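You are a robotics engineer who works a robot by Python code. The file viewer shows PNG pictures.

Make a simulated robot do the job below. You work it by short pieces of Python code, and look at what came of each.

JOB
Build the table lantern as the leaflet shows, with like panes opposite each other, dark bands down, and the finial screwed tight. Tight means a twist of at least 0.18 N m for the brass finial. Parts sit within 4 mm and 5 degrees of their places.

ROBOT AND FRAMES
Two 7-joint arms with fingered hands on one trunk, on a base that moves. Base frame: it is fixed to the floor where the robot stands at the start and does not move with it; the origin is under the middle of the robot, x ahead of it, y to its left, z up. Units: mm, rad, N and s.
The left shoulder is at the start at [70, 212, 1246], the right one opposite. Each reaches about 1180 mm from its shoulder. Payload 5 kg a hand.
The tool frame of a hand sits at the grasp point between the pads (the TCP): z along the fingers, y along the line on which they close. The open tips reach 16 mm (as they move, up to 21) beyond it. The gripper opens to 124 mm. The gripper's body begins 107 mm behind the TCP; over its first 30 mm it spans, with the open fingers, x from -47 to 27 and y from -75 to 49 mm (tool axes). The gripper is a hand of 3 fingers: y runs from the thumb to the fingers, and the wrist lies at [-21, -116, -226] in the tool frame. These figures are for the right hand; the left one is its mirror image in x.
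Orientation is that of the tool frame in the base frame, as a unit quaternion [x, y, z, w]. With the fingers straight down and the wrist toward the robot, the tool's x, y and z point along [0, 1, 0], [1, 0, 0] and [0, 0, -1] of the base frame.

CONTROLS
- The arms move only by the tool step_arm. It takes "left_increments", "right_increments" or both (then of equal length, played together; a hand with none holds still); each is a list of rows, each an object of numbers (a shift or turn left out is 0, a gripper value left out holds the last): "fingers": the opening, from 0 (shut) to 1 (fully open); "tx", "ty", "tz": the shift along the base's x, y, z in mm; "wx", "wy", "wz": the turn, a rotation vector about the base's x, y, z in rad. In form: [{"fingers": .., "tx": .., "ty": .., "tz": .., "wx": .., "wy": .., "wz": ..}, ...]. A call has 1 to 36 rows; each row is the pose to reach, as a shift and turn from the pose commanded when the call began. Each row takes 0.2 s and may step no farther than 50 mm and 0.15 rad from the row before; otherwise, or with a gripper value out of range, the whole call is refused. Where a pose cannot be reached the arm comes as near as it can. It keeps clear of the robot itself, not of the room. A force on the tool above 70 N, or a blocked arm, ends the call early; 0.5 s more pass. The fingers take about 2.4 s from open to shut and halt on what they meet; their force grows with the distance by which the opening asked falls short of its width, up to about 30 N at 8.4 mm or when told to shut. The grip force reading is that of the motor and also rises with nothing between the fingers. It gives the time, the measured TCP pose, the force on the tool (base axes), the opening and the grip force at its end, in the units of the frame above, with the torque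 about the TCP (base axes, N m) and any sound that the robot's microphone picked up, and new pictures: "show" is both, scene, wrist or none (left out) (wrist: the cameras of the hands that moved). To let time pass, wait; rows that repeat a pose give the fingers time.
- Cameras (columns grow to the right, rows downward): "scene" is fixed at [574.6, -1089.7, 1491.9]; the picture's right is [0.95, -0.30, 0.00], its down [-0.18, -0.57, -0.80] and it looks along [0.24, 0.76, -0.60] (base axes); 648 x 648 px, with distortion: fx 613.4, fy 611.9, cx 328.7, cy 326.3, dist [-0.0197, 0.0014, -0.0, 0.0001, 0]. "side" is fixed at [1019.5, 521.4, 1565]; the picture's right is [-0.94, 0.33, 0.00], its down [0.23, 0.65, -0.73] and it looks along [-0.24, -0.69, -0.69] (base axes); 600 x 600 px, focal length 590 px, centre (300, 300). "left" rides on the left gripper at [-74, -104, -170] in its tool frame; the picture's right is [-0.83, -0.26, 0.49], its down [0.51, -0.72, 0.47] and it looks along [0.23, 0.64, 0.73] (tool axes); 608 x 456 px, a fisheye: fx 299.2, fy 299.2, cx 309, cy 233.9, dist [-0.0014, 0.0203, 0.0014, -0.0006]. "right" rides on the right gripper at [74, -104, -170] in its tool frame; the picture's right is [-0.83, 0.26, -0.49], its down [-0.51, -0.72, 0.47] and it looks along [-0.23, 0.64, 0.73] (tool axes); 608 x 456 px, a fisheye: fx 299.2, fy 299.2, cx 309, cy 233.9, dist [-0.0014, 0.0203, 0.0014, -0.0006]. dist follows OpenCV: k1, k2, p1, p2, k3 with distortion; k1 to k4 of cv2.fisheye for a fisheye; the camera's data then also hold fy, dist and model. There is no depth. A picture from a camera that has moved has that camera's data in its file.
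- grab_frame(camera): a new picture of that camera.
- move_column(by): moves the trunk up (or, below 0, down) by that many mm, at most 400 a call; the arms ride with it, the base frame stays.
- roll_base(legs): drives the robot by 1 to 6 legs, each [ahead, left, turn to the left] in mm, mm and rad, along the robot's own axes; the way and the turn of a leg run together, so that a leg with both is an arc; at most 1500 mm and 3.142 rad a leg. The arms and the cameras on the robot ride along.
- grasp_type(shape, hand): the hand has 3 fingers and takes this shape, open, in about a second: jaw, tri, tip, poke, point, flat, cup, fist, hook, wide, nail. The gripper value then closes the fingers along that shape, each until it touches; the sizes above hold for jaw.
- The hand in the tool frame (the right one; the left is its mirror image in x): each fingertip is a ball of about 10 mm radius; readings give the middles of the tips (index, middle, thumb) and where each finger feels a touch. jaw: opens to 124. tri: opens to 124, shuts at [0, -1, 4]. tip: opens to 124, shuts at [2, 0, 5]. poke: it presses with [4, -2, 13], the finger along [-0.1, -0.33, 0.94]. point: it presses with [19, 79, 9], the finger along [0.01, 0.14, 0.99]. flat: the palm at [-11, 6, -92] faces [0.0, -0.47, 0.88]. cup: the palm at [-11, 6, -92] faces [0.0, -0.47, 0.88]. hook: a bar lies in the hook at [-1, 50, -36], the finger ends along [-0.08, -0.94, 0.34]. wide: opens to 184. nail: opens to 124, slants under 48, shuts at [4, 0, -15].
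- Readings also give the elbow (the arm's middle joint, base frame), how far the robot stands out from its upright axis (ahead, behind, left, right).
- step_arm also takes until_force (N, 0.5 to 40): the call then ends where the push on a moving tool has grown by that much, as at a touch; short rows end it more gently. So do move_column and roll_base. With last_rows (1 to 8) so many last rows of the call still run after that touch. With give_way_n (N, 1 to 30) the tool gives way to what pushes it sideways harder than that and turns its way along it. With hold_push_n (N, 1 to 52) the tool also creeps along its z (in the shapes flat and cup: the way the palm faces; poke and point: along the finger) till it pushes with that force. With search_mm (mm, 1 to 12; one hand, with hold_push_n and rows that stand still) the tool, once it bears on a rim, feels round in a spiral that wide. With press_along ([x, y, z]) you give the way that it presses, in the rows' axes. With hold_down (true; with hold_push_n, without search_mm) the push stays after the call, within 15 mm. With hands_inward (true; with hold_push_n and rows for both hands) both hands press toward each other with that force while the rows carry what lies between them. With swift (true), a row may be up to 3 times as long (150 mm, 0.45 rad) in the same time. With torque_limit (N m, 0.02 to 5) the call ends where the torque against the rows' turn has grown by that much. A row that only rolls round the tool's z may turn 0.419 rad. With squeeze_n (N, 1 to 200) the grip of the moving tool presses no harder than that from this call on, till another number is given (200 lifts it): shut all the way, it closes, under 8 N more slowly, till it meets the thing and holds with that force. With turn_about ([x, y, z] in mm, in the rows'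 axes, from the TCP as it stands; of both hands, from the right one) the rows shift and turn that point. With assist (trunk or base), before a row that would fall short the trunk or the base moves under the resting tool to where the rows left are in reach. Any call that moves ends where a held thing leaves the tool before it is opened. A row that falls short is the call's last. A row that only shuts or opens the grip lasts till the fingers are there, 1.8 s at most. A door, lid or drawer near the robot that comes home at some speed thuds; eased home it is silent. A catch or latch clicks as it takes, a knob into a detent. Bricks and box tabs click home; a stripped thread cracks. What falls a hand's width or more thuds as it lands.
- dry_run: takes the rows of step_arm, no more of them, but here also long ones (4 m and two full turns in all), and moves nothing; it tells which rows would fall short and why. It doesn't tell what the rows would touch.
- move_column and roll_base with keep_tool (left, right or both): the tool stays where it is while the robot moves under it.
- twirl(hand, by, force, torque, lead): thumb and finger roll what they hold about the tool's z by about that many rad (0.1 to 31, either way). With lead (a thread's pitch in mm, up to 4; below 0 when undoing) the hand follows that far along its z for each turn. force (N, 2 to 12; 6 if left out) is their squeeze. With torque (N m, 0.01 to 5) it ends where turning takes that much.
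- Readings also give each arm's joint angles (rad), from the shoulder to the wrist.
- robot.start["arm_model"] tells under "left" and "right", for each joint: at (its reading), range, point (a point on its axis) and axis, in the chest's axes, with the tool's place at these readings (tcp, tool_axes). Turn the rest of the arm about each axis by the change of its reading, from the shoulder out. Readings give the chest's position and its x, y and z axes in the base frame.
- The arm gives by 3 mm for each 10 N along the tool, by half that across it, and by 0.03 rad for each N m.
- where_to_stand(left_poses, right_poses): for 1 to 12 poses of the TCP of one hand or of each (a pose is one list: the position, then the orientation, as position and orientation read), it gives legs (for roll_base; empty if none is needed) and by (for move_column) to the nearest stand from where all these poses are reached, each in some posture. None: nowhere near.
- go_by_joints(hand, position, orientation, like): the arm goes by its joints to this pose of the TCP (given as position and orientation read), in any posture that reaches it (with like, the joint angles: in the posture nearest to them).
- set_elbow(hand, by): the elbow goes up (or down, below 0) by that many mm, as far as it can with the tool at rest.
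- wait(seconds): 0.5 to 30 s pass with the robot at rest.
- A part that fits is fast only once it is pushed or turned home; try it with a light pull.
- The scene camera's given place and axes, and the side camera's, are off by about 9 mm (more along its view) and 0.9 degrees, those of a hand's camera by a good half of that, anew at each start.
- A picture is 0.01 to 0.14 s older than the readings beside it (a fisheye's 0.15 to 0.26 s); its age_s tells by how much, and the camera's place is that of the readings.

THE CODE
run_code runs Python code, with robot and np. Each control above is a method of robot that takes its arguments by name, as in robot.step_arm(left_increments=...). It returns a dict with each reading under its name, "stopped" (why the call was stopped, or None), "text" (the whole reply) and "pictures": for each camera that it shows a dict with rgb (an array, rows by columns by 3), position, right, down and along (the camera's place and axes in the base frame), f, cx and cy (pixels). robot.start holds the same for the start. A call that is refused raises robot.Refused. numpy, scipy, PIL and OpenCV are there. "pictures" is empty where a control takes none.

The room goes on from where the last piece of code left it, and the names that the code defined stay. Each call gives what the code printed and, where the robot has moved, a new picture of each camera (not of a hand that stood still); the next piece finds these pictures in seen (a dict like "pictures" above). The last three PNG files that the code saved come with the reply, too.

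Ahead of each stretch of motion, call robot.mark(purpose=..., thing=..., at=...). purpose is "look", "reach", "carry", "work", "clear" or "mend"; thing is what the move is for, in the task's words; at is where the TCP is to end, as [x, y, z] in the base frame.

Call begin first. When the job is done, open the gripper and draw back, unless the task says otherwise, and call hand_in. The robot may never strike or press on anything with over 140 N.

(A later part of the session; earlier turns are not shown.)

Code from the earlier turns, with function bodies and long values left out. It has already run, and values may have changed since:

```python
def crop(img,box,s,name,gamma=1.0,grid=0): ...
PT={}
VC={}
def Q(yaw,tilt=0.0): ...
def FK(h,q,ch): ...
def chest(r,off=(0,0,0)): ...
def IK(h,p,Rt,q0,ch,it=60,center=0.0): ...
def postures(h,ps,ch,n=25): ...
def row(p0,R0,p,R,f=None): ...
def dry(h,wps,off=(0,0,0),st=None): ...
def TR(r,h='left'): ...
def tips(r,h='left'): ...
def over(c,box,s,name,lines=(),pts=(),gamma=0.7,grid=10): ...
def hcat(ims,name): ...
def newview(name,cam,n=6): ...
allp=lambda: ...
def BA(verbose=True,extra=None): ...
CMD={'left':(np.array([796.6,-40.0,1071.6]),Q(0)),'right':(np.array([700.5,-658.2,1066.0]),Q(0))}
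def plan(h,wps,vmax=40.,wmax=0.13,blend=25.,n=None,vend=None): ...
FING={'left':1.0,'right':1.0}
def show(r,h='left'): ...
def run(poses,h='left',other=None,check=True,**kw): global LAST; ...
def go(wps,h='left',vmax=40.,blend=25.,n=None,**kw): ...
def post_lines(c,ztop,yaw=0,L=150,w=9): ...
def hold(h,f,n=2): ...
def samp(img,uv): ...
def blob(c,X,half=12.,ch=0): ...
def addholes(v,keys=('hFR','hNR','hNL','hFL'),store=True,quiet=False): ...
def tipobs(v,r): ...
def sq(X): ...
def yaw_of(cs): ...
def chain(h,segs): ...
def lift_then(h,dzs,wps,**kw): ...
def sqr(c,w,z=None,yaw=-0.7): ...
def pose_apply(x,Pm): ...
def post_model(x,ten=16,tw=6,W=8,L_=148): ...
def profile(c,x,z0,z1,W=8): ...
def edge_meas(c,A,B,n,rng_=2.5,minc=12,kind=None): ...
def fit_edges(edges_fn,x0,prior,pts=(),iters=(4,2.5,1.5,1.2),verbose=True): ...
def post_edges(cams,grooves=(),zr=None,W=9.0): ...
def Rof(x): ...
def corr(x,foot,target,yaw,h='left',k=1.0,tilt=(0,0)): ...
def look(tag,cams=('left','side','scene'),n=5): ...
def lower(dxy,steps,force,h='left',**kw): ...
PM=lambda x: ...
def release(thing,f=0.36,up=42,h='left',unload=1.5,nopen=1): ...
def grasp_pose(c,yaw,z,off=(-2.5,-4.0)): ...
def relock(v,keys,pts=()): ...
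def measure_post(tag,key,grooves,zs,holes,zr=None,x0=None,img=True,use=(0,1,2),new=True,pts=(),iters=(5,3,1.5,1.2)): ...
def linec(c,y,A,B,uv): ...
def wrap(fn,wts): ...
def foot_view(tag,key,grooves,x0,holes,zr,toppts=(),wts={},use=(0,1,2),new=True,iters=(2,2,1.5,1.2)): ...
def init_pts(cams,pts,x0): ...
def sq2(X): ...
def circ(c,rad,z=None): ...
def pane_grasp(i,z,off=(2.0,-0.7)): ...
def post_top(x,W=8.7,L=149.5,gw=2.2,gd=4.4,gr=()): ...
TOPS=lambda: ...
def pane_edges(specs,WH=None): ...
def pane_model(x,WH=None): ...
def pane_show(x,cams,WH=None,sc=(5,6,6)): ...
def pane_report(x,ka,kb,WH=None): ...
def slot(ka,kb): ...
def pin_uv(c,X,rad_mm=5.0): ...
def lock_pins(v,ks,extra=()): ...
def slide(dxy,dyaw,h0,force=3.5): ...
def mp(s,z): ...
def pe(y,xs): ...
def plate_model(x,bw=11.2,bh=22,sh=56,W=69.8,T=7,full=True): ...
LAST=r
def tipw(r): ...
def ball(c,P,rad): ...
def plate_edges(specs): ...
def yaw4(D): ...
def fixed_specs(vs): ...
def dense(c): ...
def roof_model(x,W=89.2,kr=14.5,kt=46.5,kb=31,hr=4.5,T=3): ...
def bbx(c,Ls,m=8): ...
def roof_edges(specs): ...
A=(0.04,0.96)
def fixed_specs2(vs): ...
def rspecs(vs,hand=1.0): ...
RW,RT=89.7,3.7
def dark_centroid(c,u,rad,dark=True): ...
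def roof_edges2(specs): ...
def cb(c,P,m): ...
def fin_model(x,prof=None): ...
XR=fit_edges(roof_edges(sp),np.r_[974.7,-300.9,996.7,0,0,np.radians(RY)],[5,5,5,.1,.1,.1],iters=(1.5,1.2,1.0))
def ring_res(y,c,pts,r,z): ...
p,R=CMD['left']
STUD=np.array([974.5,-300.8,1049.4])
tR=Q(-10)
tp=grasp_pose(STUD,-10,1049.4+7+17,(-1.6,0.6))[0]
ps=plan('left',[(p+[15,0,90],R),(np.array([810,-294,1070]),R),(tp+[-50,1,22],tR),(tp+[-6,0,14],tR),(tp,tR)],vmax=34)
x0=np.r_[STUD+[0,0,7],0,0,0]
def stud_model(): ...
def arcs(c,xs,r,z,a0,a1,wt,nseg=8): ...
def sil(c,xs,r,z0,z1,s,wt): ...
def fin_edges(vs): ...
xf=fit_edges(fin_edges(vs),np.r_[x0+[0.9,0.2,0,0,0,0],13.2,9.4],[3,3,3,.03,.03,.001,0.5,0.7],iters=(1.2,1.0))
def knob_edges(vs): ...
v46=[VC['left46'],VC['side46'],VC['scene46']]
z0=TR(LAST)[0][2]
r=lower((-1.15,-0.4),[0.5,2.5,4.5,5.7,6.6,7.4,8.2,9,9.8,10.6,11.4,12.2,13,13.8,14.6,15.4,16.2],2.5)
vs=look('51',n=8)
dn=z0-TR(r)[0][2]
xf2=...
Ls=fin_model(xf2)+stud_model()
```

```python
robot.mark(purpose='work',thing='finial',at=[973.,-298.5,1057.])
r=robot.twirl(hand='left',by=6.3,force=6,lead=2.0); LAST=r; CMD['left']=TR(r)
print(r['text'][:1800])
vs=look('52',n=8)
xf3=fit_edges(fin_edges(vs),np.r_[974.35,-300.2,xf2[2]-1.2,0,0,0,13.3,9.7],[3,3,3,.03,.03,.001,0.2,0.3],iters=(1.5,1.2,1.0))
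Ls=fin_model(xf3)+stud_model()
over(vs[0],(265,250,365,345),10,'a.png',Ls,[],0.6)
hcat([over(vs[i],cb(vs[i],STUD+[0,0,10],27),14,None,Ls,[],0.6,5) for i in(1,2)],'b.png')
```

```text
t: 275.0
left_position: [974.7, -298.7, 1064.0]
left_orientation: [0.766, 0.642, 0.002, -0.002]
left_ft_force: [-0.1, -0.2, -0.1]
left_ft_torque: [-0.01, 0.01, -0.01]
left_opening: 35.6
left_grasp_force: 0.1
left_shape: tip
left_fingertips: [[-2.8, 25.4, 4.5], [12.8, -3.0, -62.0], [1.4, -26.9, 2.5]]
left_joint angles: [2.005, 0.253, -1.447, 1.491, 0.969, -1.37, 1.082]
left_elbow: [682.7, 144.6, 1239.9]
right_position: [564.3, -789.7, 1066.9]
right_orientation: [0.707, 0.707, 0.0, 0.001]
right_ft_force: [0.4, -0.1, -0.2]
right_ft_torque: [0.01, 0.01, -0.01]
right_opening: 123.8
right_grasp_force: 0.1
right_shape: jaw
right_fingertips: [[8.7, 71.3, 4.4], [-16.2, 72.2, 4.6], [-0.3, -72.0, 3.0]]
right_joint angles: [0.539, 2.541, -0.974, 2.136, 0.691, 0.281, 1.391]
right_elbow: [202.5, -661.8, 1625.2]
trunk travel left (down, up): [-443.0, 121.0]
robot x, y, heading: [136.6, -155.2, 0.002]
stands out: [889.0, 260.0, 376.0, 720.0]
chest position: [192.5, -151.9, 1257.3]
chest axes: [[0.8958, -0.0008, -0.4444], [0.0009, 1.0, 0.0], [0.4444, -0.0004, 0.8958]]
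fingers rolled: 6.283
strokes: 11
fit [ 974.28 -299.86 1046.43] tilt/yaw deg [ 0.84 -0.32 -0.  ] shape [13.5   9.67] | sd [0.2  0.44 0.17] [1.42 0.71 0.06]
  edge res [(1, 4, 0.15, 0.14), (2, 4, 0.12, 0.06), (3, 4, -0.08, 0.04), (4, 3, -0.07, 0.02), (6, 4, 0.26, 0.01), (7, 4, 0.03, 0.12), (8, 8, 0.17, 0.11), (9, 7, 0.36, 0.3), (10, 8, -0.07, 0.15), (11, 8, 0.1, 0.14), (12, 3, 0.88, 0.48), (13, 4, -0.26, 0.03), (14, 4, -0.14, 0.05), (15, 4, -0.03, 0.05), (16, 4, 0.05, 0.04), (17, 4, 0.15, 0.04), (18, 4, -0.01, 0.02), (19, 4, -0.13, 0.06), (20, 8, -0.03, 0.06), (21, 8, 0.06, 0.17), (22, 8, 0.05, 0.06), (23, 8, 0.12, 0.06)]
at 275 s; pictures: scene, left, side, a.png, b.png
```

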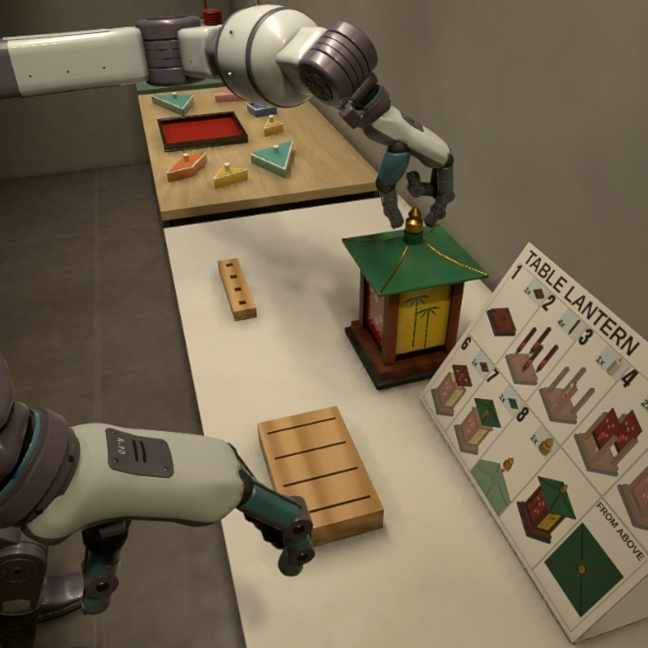

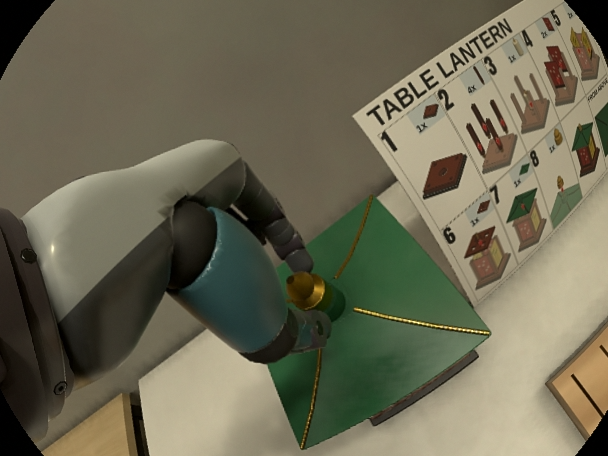

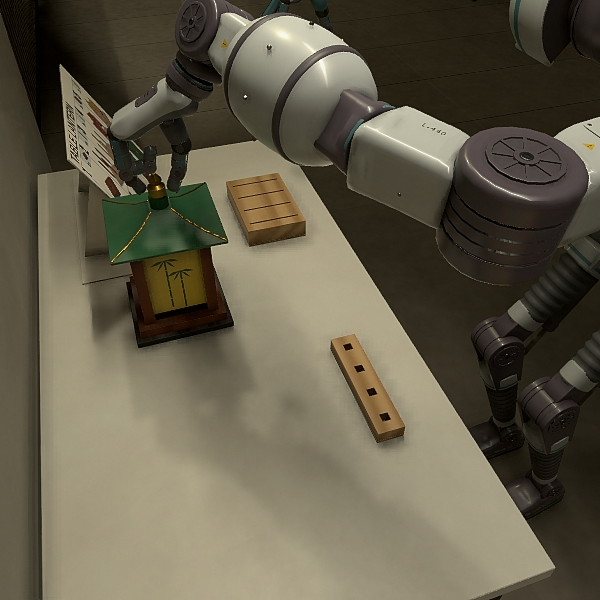

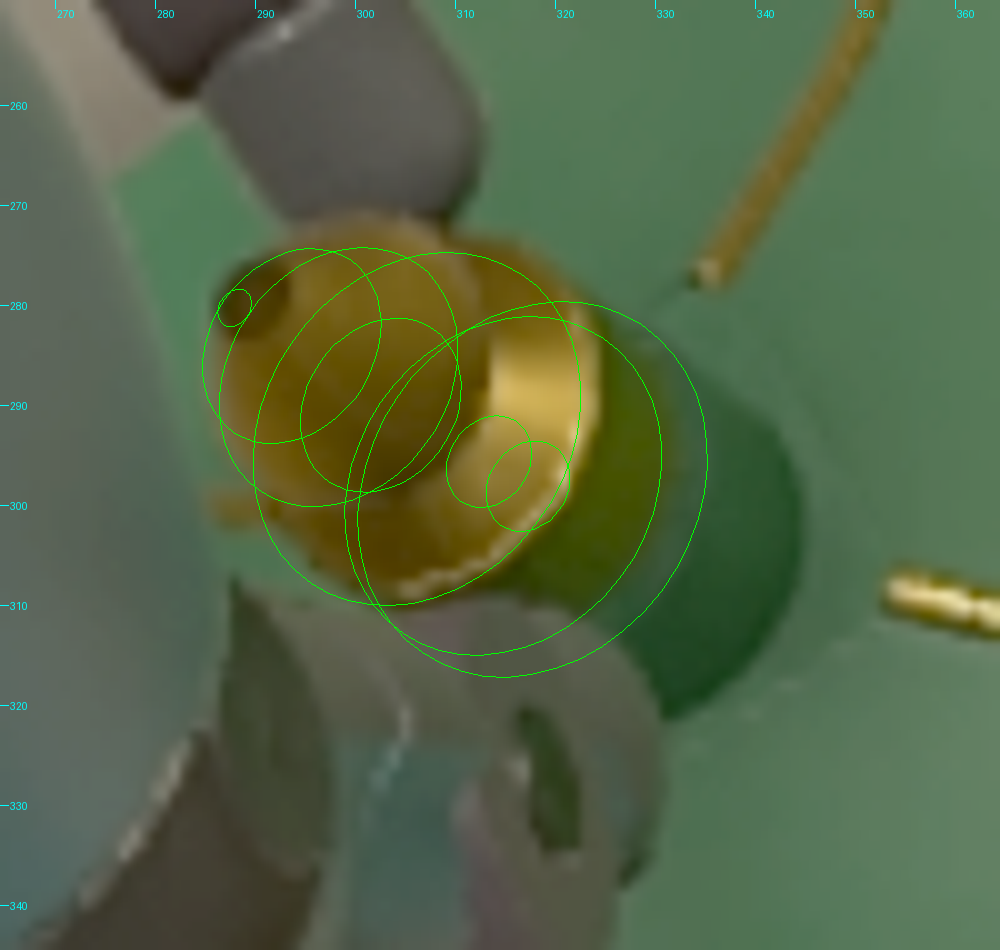

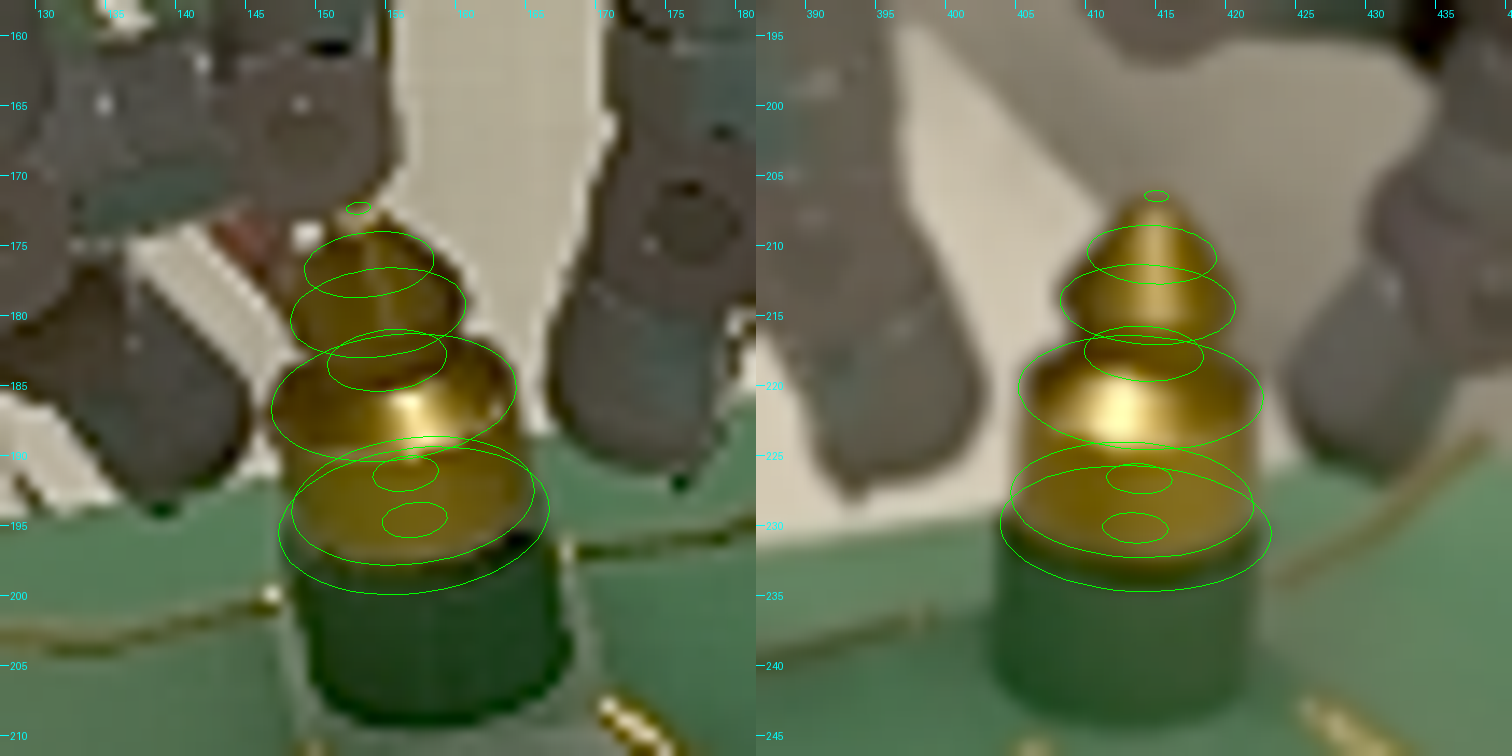

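```python
r=robot.twirl(hand='left',by=17,force=8,lead=3.0,torque=0.25); LAST=r; CMD['left']=TR(r)
print('\n'.join(l for l in r['text'].split('\n') if not l.startswith(('right','chest','trunk','stands'))))
print(r['stopped'])
vs=look('53',n=8)
xf4=fit_edges(fin_edges(vs),np.r_[974.35,-300.1,1043.6,0,0,0,13.4,9.7],[3,3,3,.03,.03,.001,0.2,0.3],iters=(1.5,1.2,1.0))
sp=[(vs[1],{'F':(0.3,0.96),'L':A,'R':(0.04,0.2),'N':A},1.0),(vs[2],{'N':A,'R':A,'L':(0.04,0.4),'F':(0.04,0.7)},1.0)]
XR2=fit_edges(roof_edges(sp),XR,[5,5,5,.1,.1,.1],iters=(3,1.5,1.2,1.0))
Ls=fin_model(xf4)+stud_model()
over(vs[0],(265,250,365,345),10,'a.png',Ls,[],0.6)
hcat([over(vs[i],cb(vs[i],STUD+[0,0,10],27),14,None,Ls,[],0.6,5) for i in(1,2)],'b.png')
```

```text
t: 330.8
left_position: [974.0, -298.0, 1056.8]
left_orientation: [0.766, 0.642, 0.002, -0.002]
left_ft_force: [-0.4, -0.3, -0.4]
left_mean force: [0.22, 0.07, -0.09]
left_ft_torque: [-0.02, -0.01, 0.04]
left_opening: 32.3
left_grasp_force: 0.0
left_shape: tip
left_fingertips: [[-3.2, 24.7, 5.2], [12.0, -4.1, -62.3], [2.2, -27.1, 3.6]]
left_joint angles: [1.995, 0.255, -1.45, 1.491, 0.96, -1.365, 1.084]
left_elbow: [683.2, 145.4, 1232.9]
robot x, y, heading: [136.6, -155.2, 0.002]
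fingers rolled: 16.982
strokes: 27
None
fit [ 975.   -298.88 1042.03] tilt/yaw deg [1.   0.08 0.  ] shape [13.44  9.56] | sd [0.19 0.52 0.17] [1.62 0.68 0.06]
  edge res [(0, 4, -0.51, 0.57), (1, 4, 0.01, 0.08), (2, 4, 0.08, 0.1), (3, 4, 0.06, 0.07), (4, 4, -0.09, 0.12), (5, 3, 0.71, 0.46), (6, 4, 0.15, 0.06), (7, 4, 0.16, 0.03), (8, 8, 0.03, 0.1), (9, 8, 0.24, 0.17), (10, 8, -0.03, 0.06), (11, 8, 0.16, 0.11), (13, 3, -0.08, 0.12), (14, 4, -0.15, 0.09), (15, 4, -0.15, 0.06), (16, 4, -0.08, 0.19), (17, 3, 0.52, 0.17), (18, 4, 0.02, 0.07), (19, 4, -0.09, 0.04), (20, 8, -0.01, 0.17), (21, 8, 0.17, 0.19), (22, 6, -0.45, 0.74), (23, 8, 0.29, 0.21)]
fit [ 975.25 -299.42  997.02] tilt/yaw deg [ 0.02  0.04 -1.71] shape [] | sd [0.09 0.15 0.09] [0.06 0.08 0.1 ]
  edge res [(0, 22, -0.18, 0.29), (1, 24, -0.02, 0.38), (2, 24, -0.01, 0.11), (3, 24, 0.03, 0.06), (4, 22, 0.03, 0.28), (5, 19, 0.08, 0.31), (6, 24, -0.01, 0.09), (7, 23, 0.05, 0.16)]
at 331 s; pictures: scene, left, side, a.png, b.png
```

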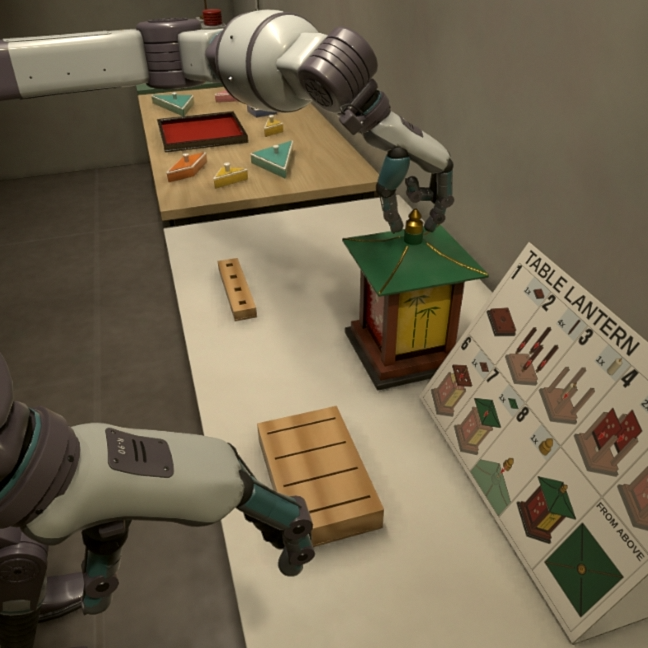

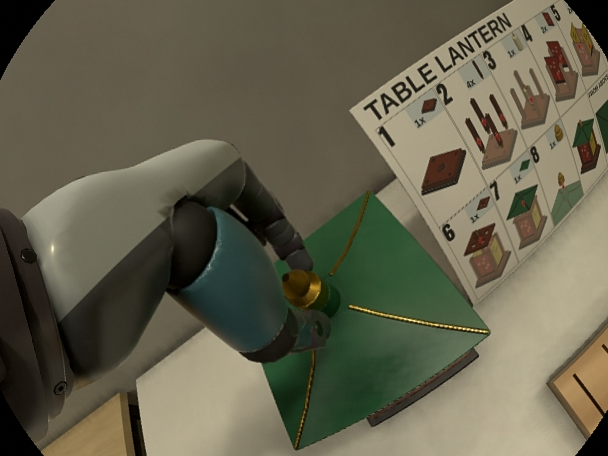

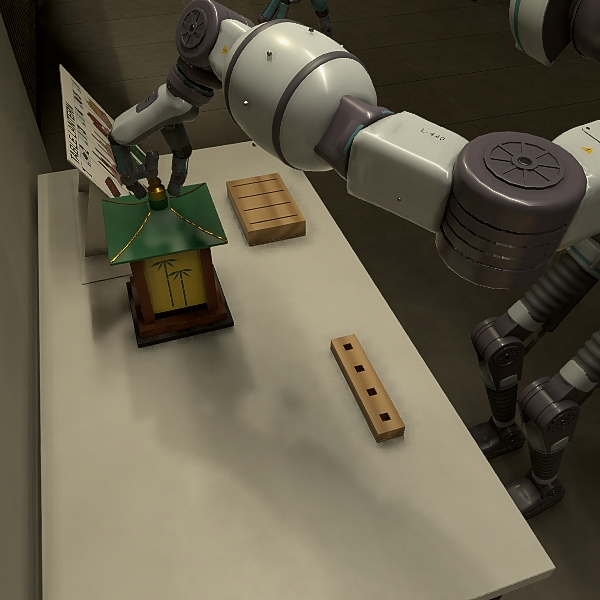

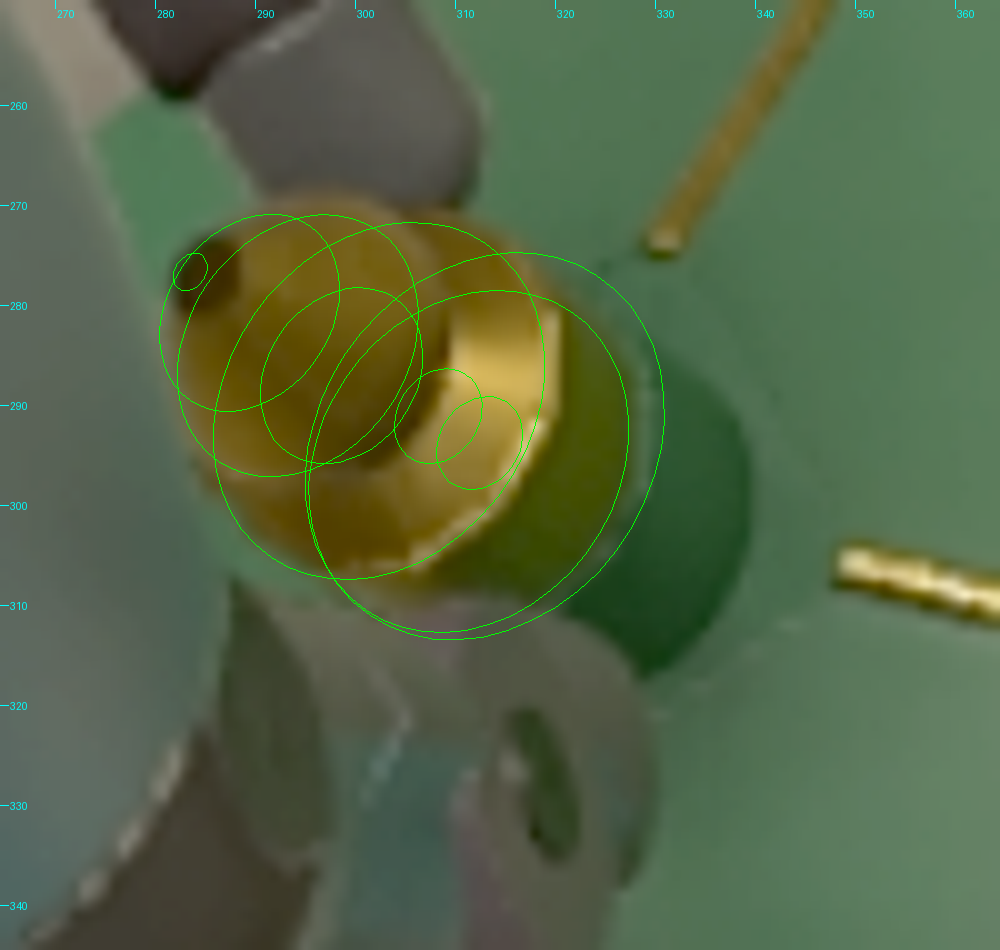

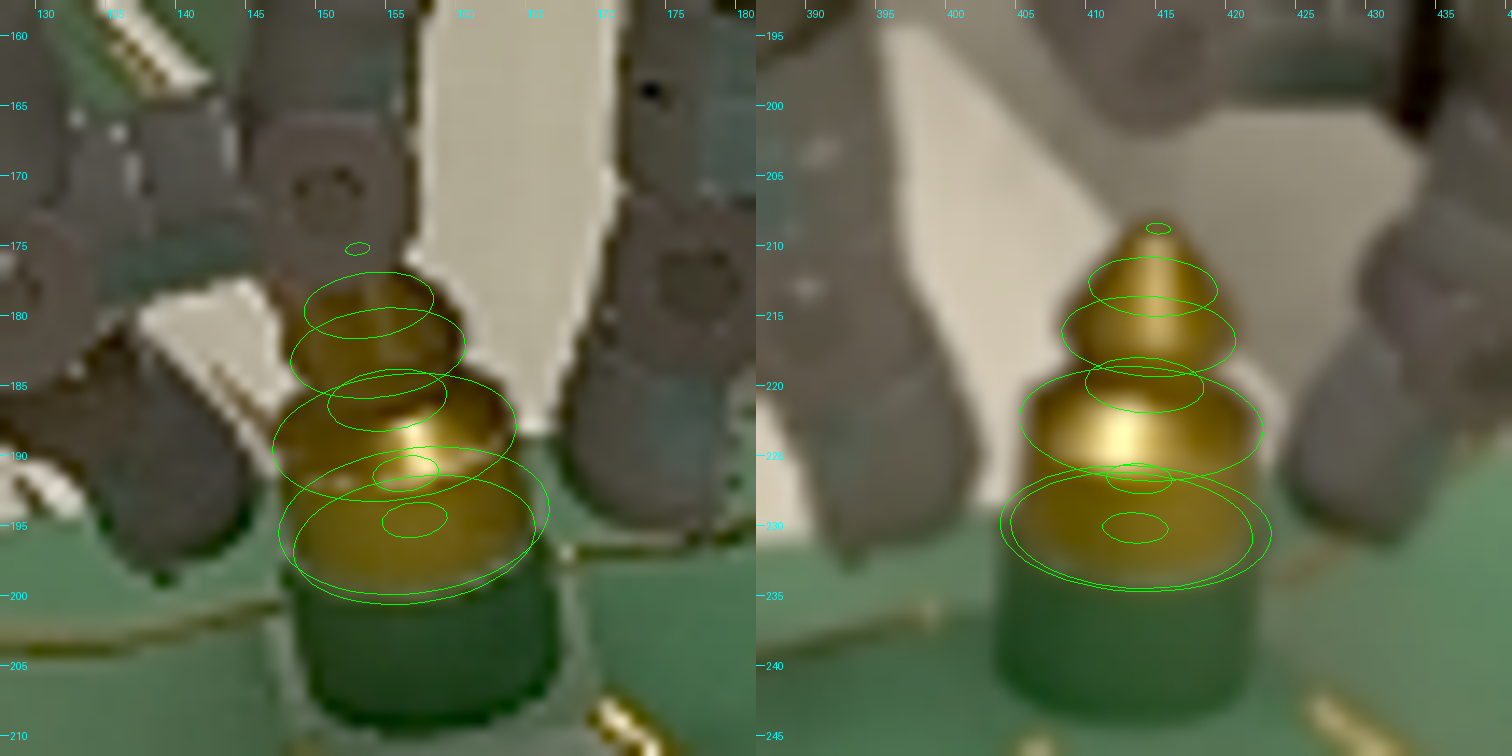

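```python
r=robot.twirl(hand='left',by=4.5,force=8,lead=1.25,torque=0.25); LAST=r; CMD['left']=TR(r)
print('\n'.join(l for l in r['text'].split('\n') if not l.startswith(('right','chest','trunk','stands'))))
print(r['stopped'])
vs=look('54',n=8)
xf5=fit_edges(fin_edges(vs),np.r_[974.9,-299.5,1043.2,0,0,0,13.4,9.7],[3,3,3,.03,.03,.001,0.2,0.3],iters=(1.2,1.0))
XR3=fit_edges(roof_edges(sp),XR2,[5,5,5,.1,.1,.1],iters=(3,1.5,1.2,1.0))
KP=[PT[k] for k in PT if k[0] in 'kb' or k[:2] in('tb','tk')]
Lr=roof_model(XR3,W=RW,kr=15,kb=28.6,T=RT)
hcat([over(vs[1],(95,165,245,355),5,None,Lr,KP,0.6),over(vs[2],(335,200,495,395),5,None,Lr,KP,0.6)],'b.png')
hcat([crop(VC[k]['rgb'],(270,255,350,330),9,None,0.6,10) for k in('left53','left54')],'a.png')
```

```text
t: 347.8
left_position: [973.2, -299.5, 1057.7]
left_orientation: [0.766, 0.642, 0.002, -0.002]
left_ft_force: [0.4, 0.6, 0.5]
left_mean force: [0.63, -0.1, 0.12]
left_ft_torque: [-0.04, 0.0, 0.02]
left_opening: 28.1
left_grasp_force: 0.1
left_shape: tip
left_fingertips: [[-3.8, 23.8, 5.9], [13.6, -3.6, -61.8], [0.9, -25.1, 3.1]]
left_touch: [[-2.4, 15.0, 5.6], -, -]
left_joint angles: [1.995, 0.255, -1.449, 1.491, 0.96, -1.367, 1.084]
left_elbow: [683.2, 145.4, 1232.9]
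robot x, y, heading: [136.6, -155.2, 0.002]
fingers rolled: 4.468
strokes: 7
None
fit [ 975.24 -298.01 1042.4 ] tilt/yaw deg [0.2 0.1 0. ] shape [13.42  9.61] | sd [0.26 0.5  0.23] [1.42 0.77 0.06]
  edge res [(1, 4, 0.35, 0.12), (2, 4, -0.0, 0.26), (3, 4, -0.1, 0.04), (4, 4, -0.05, 0.32), (6, 4, -0.59, 0.32), (7, 4, 0.22, 0.14), (8, 8, 0.53, 0.53), (9, 8, 0.11, 0.15), (10, 8, -0.07, 0.14), (11, 8, 0.16, 0.16), (15, 4, -0.16, 0.11), (16, 4, -0.18, 0.26), (17, 3, 0.4, 0.1), (19, 4, -0.08, 0.12), (20, 8, -0.08, 0.08), (21, 8, 0.13, 0.2), (22, 4, 0.45, 0.45), (23, 8, 0.07, 0.15)]
fit [ 975.25 -299.42  997.02] tilt/yaw deg [ 0.02  0.04 -1.71] shape [] | sd [0.09 0.15 0.09] [0.06 0.08 0.1 ]
  edge res [(0, 22, -0.18, 0.29), (1, 24, -0.02, 0.37), (2, 24, -0.01, 0.11), (3, 24, 0.03, 0.05), (4, 22, 0.03, 0.28), (5, 19, 0.06, 0.32), (6, 24, -0.01, 0.09), (7, 23, 0.05, 0.15)]
at 348 s; pictures: scene, left, side, b.png, a.png
```

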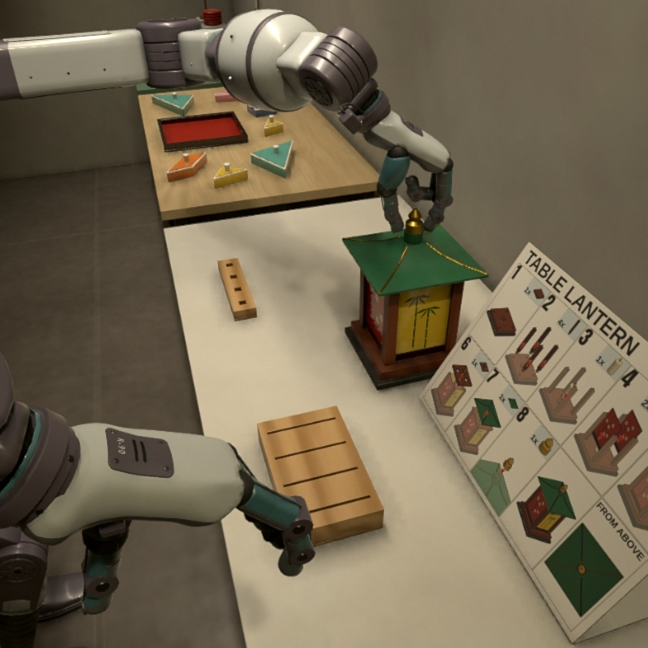

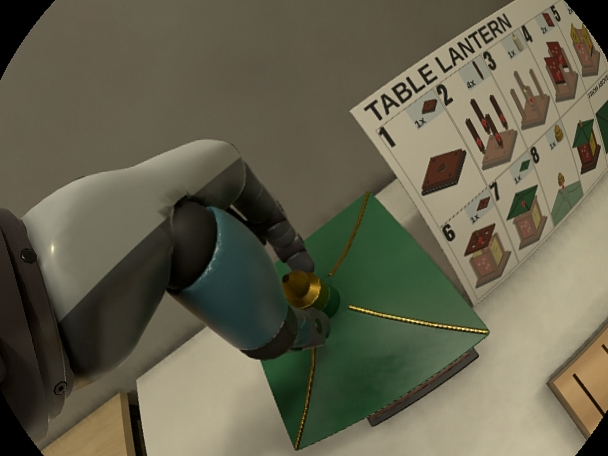

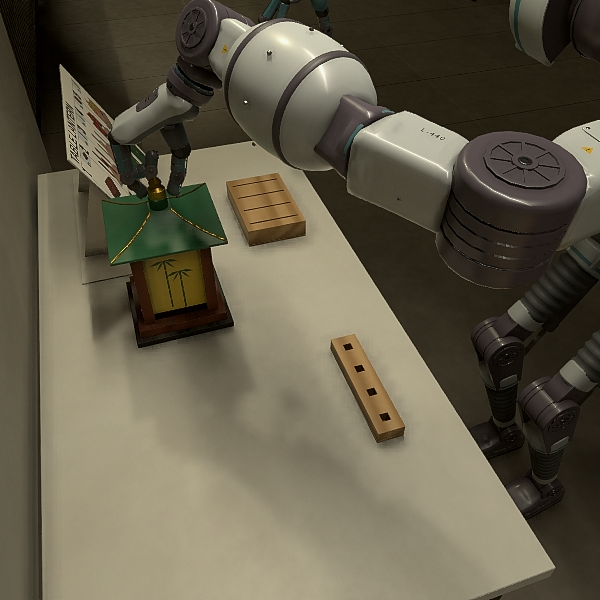

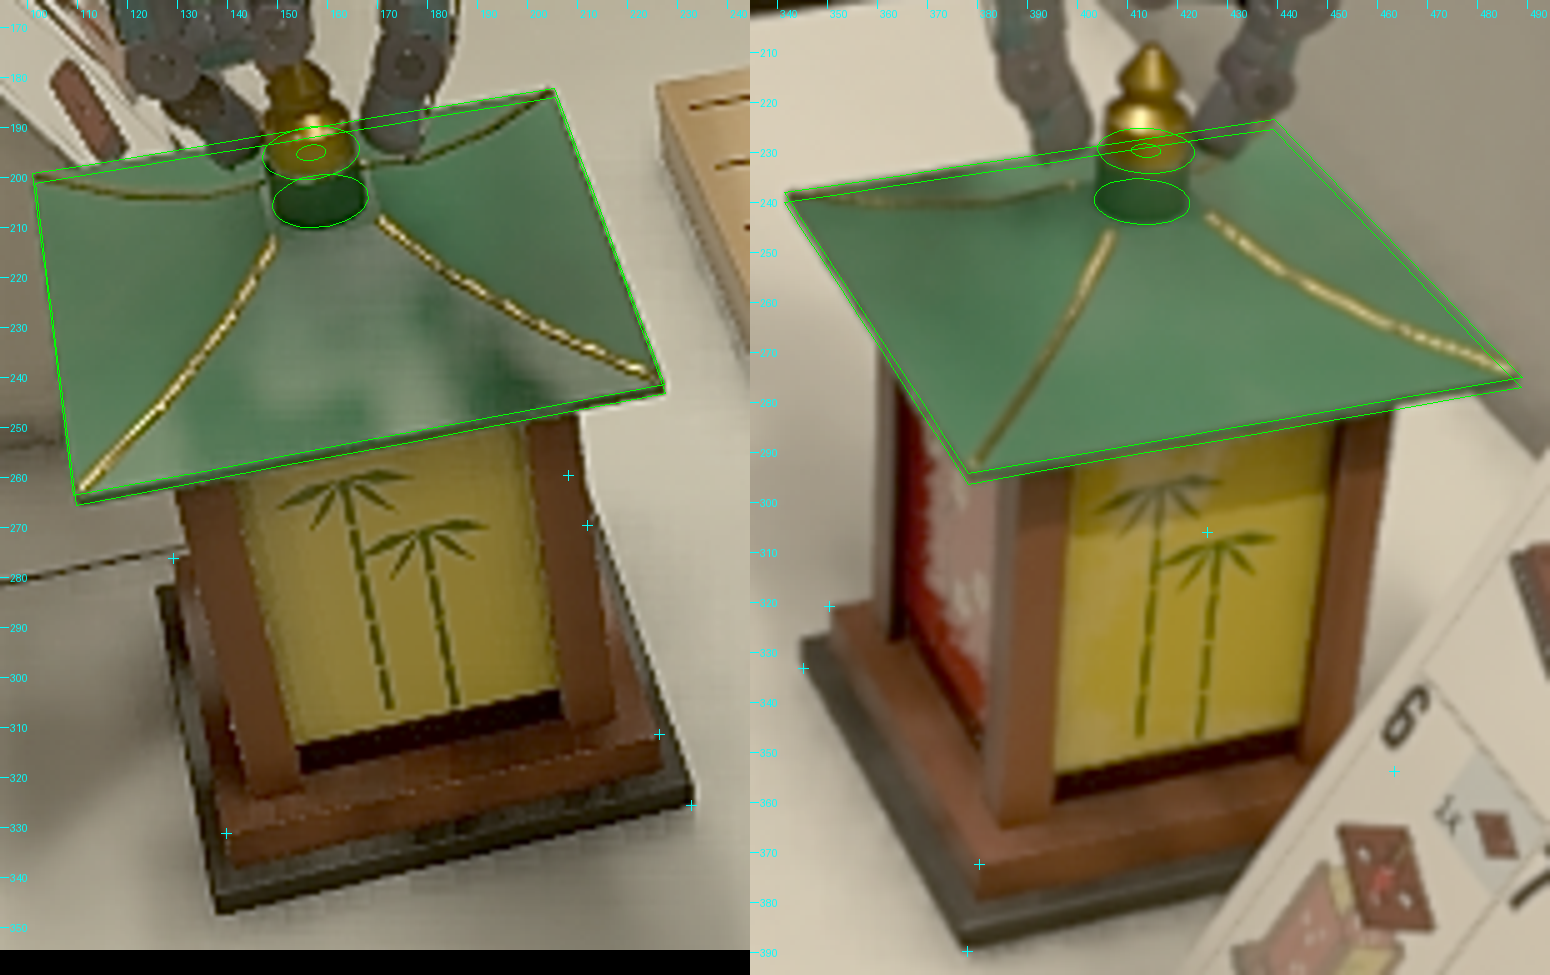

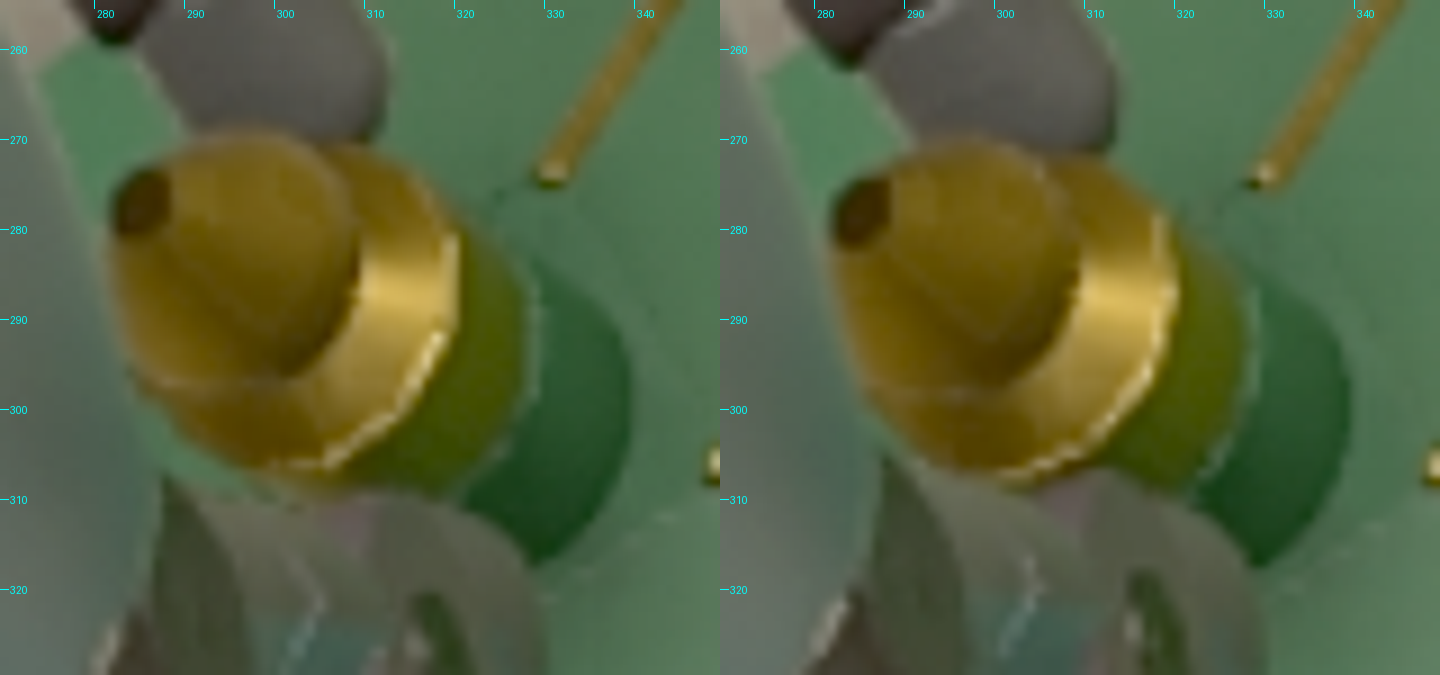

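```python
FING['left']=0.23
p,R=CMD['left']
p2=p+[1.0,-0.1,-1.5]
r=run([(p2,R,0.0)]*3,squeeze_n=28)
T0=np.array(r['left_ft_torque']); print(T0,r['left_touch'])
vs=look('55',n=5)
hcat([crop(VC[k]['rgb'],(270,255,350,330),9,None,0.6,10) for k in('left54','left55')],'a.png')
```

```text
t 349.4 stopped: stopped in row 3 (left hand): the held thing left the tool; the commanded pose is now the measured one | pos [ 972.3 -300.9 1056.5] cmd [ 972.3 -300.9 1056.5] rot err [0. 0. 0.] 
   F [-1.3, -0.3, 0.0] T [0.05, -0.01, 0.01] open 5.6 grip 27.9 tips [[-3.0, 9.7, 5.4], [11.8, -3.9, -56.9], [-1.2, -11.9, 3.4]] q [1.993, 0.251, -1.449, 1.489, 0.958, -1.367, 1.086] elbow [683.6, 143.1, 1236.4]
   >> left_mean force: [-0.07, -2.12, 2.68]
   >> left_touch: [-, -, [5.1, -7.9, 2.8]]
   >> left joints allow a turn about the tool's z of: [2.269, -2.094]
   >> stopped in row 3 (left hand): the held thing left the tool; the commanded pose is now the measured one
[ 0.05 -0.01  0.01] [None, None, [5.1, -7.9, 2.8]]
at 350 s; pictures: scene, left, side, a.png
```

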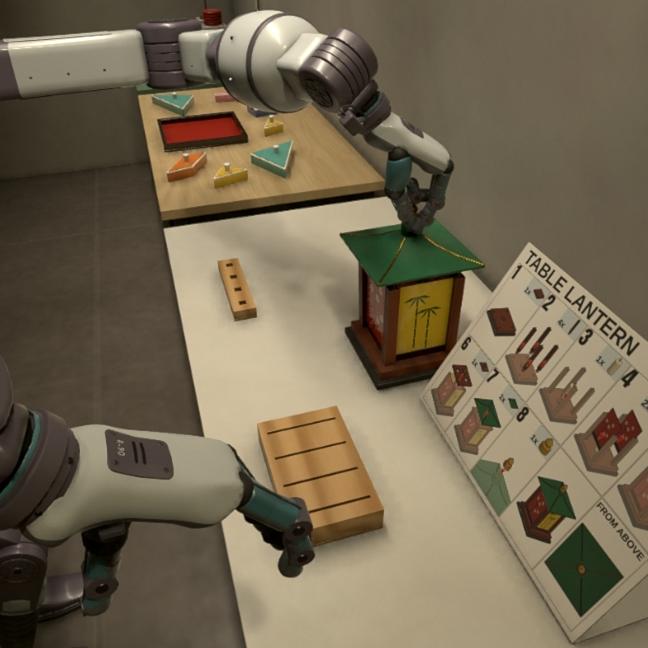

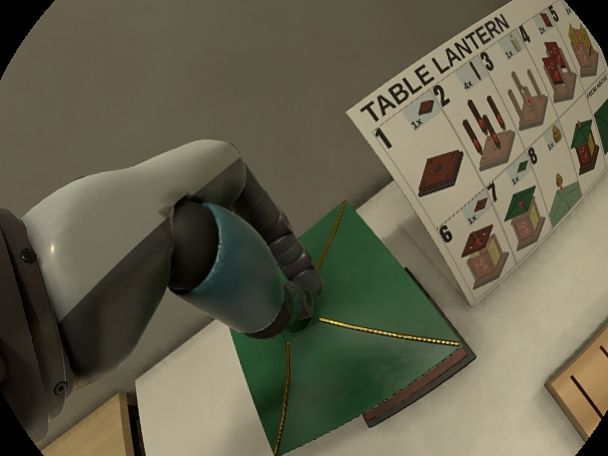

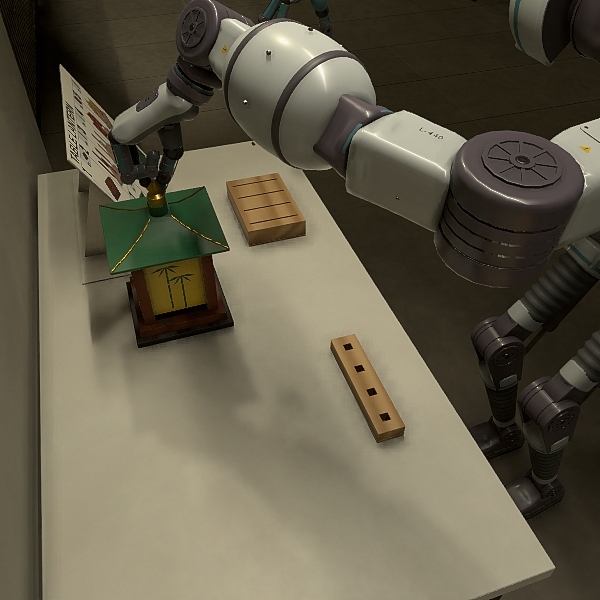

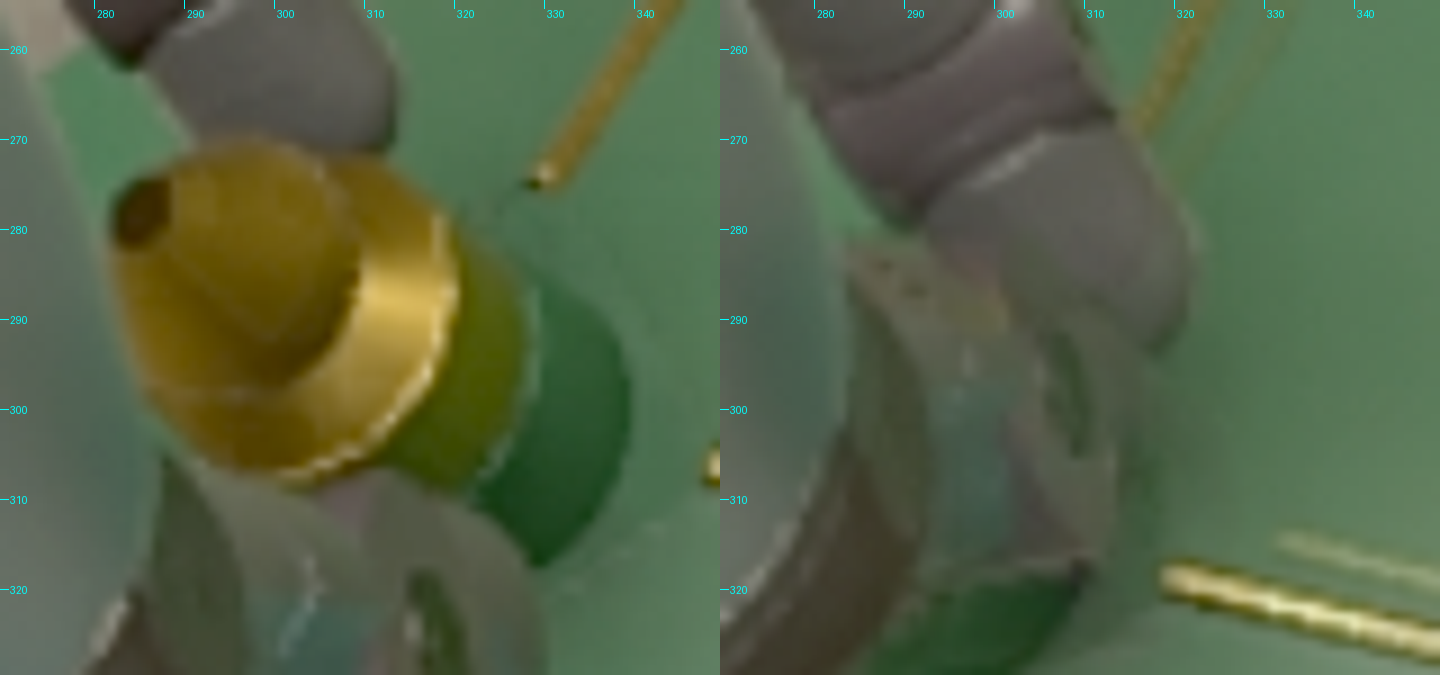

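```python
vs=look('56',n=6)
hcat([over(VC['side54'],(95,165,245,355),5,None,[],KP,0.6),over(vs[1],(95,165,245,355),5,None,[],KP,0.6)],'a.png')
hcat([over(VC['scene54'],(335,190,495,395),5,None,[],KP,0.6),over(vs[2],(335,190,495,395),5,None,[],KP,0.6)],'b.png')
crop(vs[0]['rgb'],(220,180,500,456),4,'c.png',0.6,10)
```

```text
at 350 s; pictures: a.png, b.png, c.png
```

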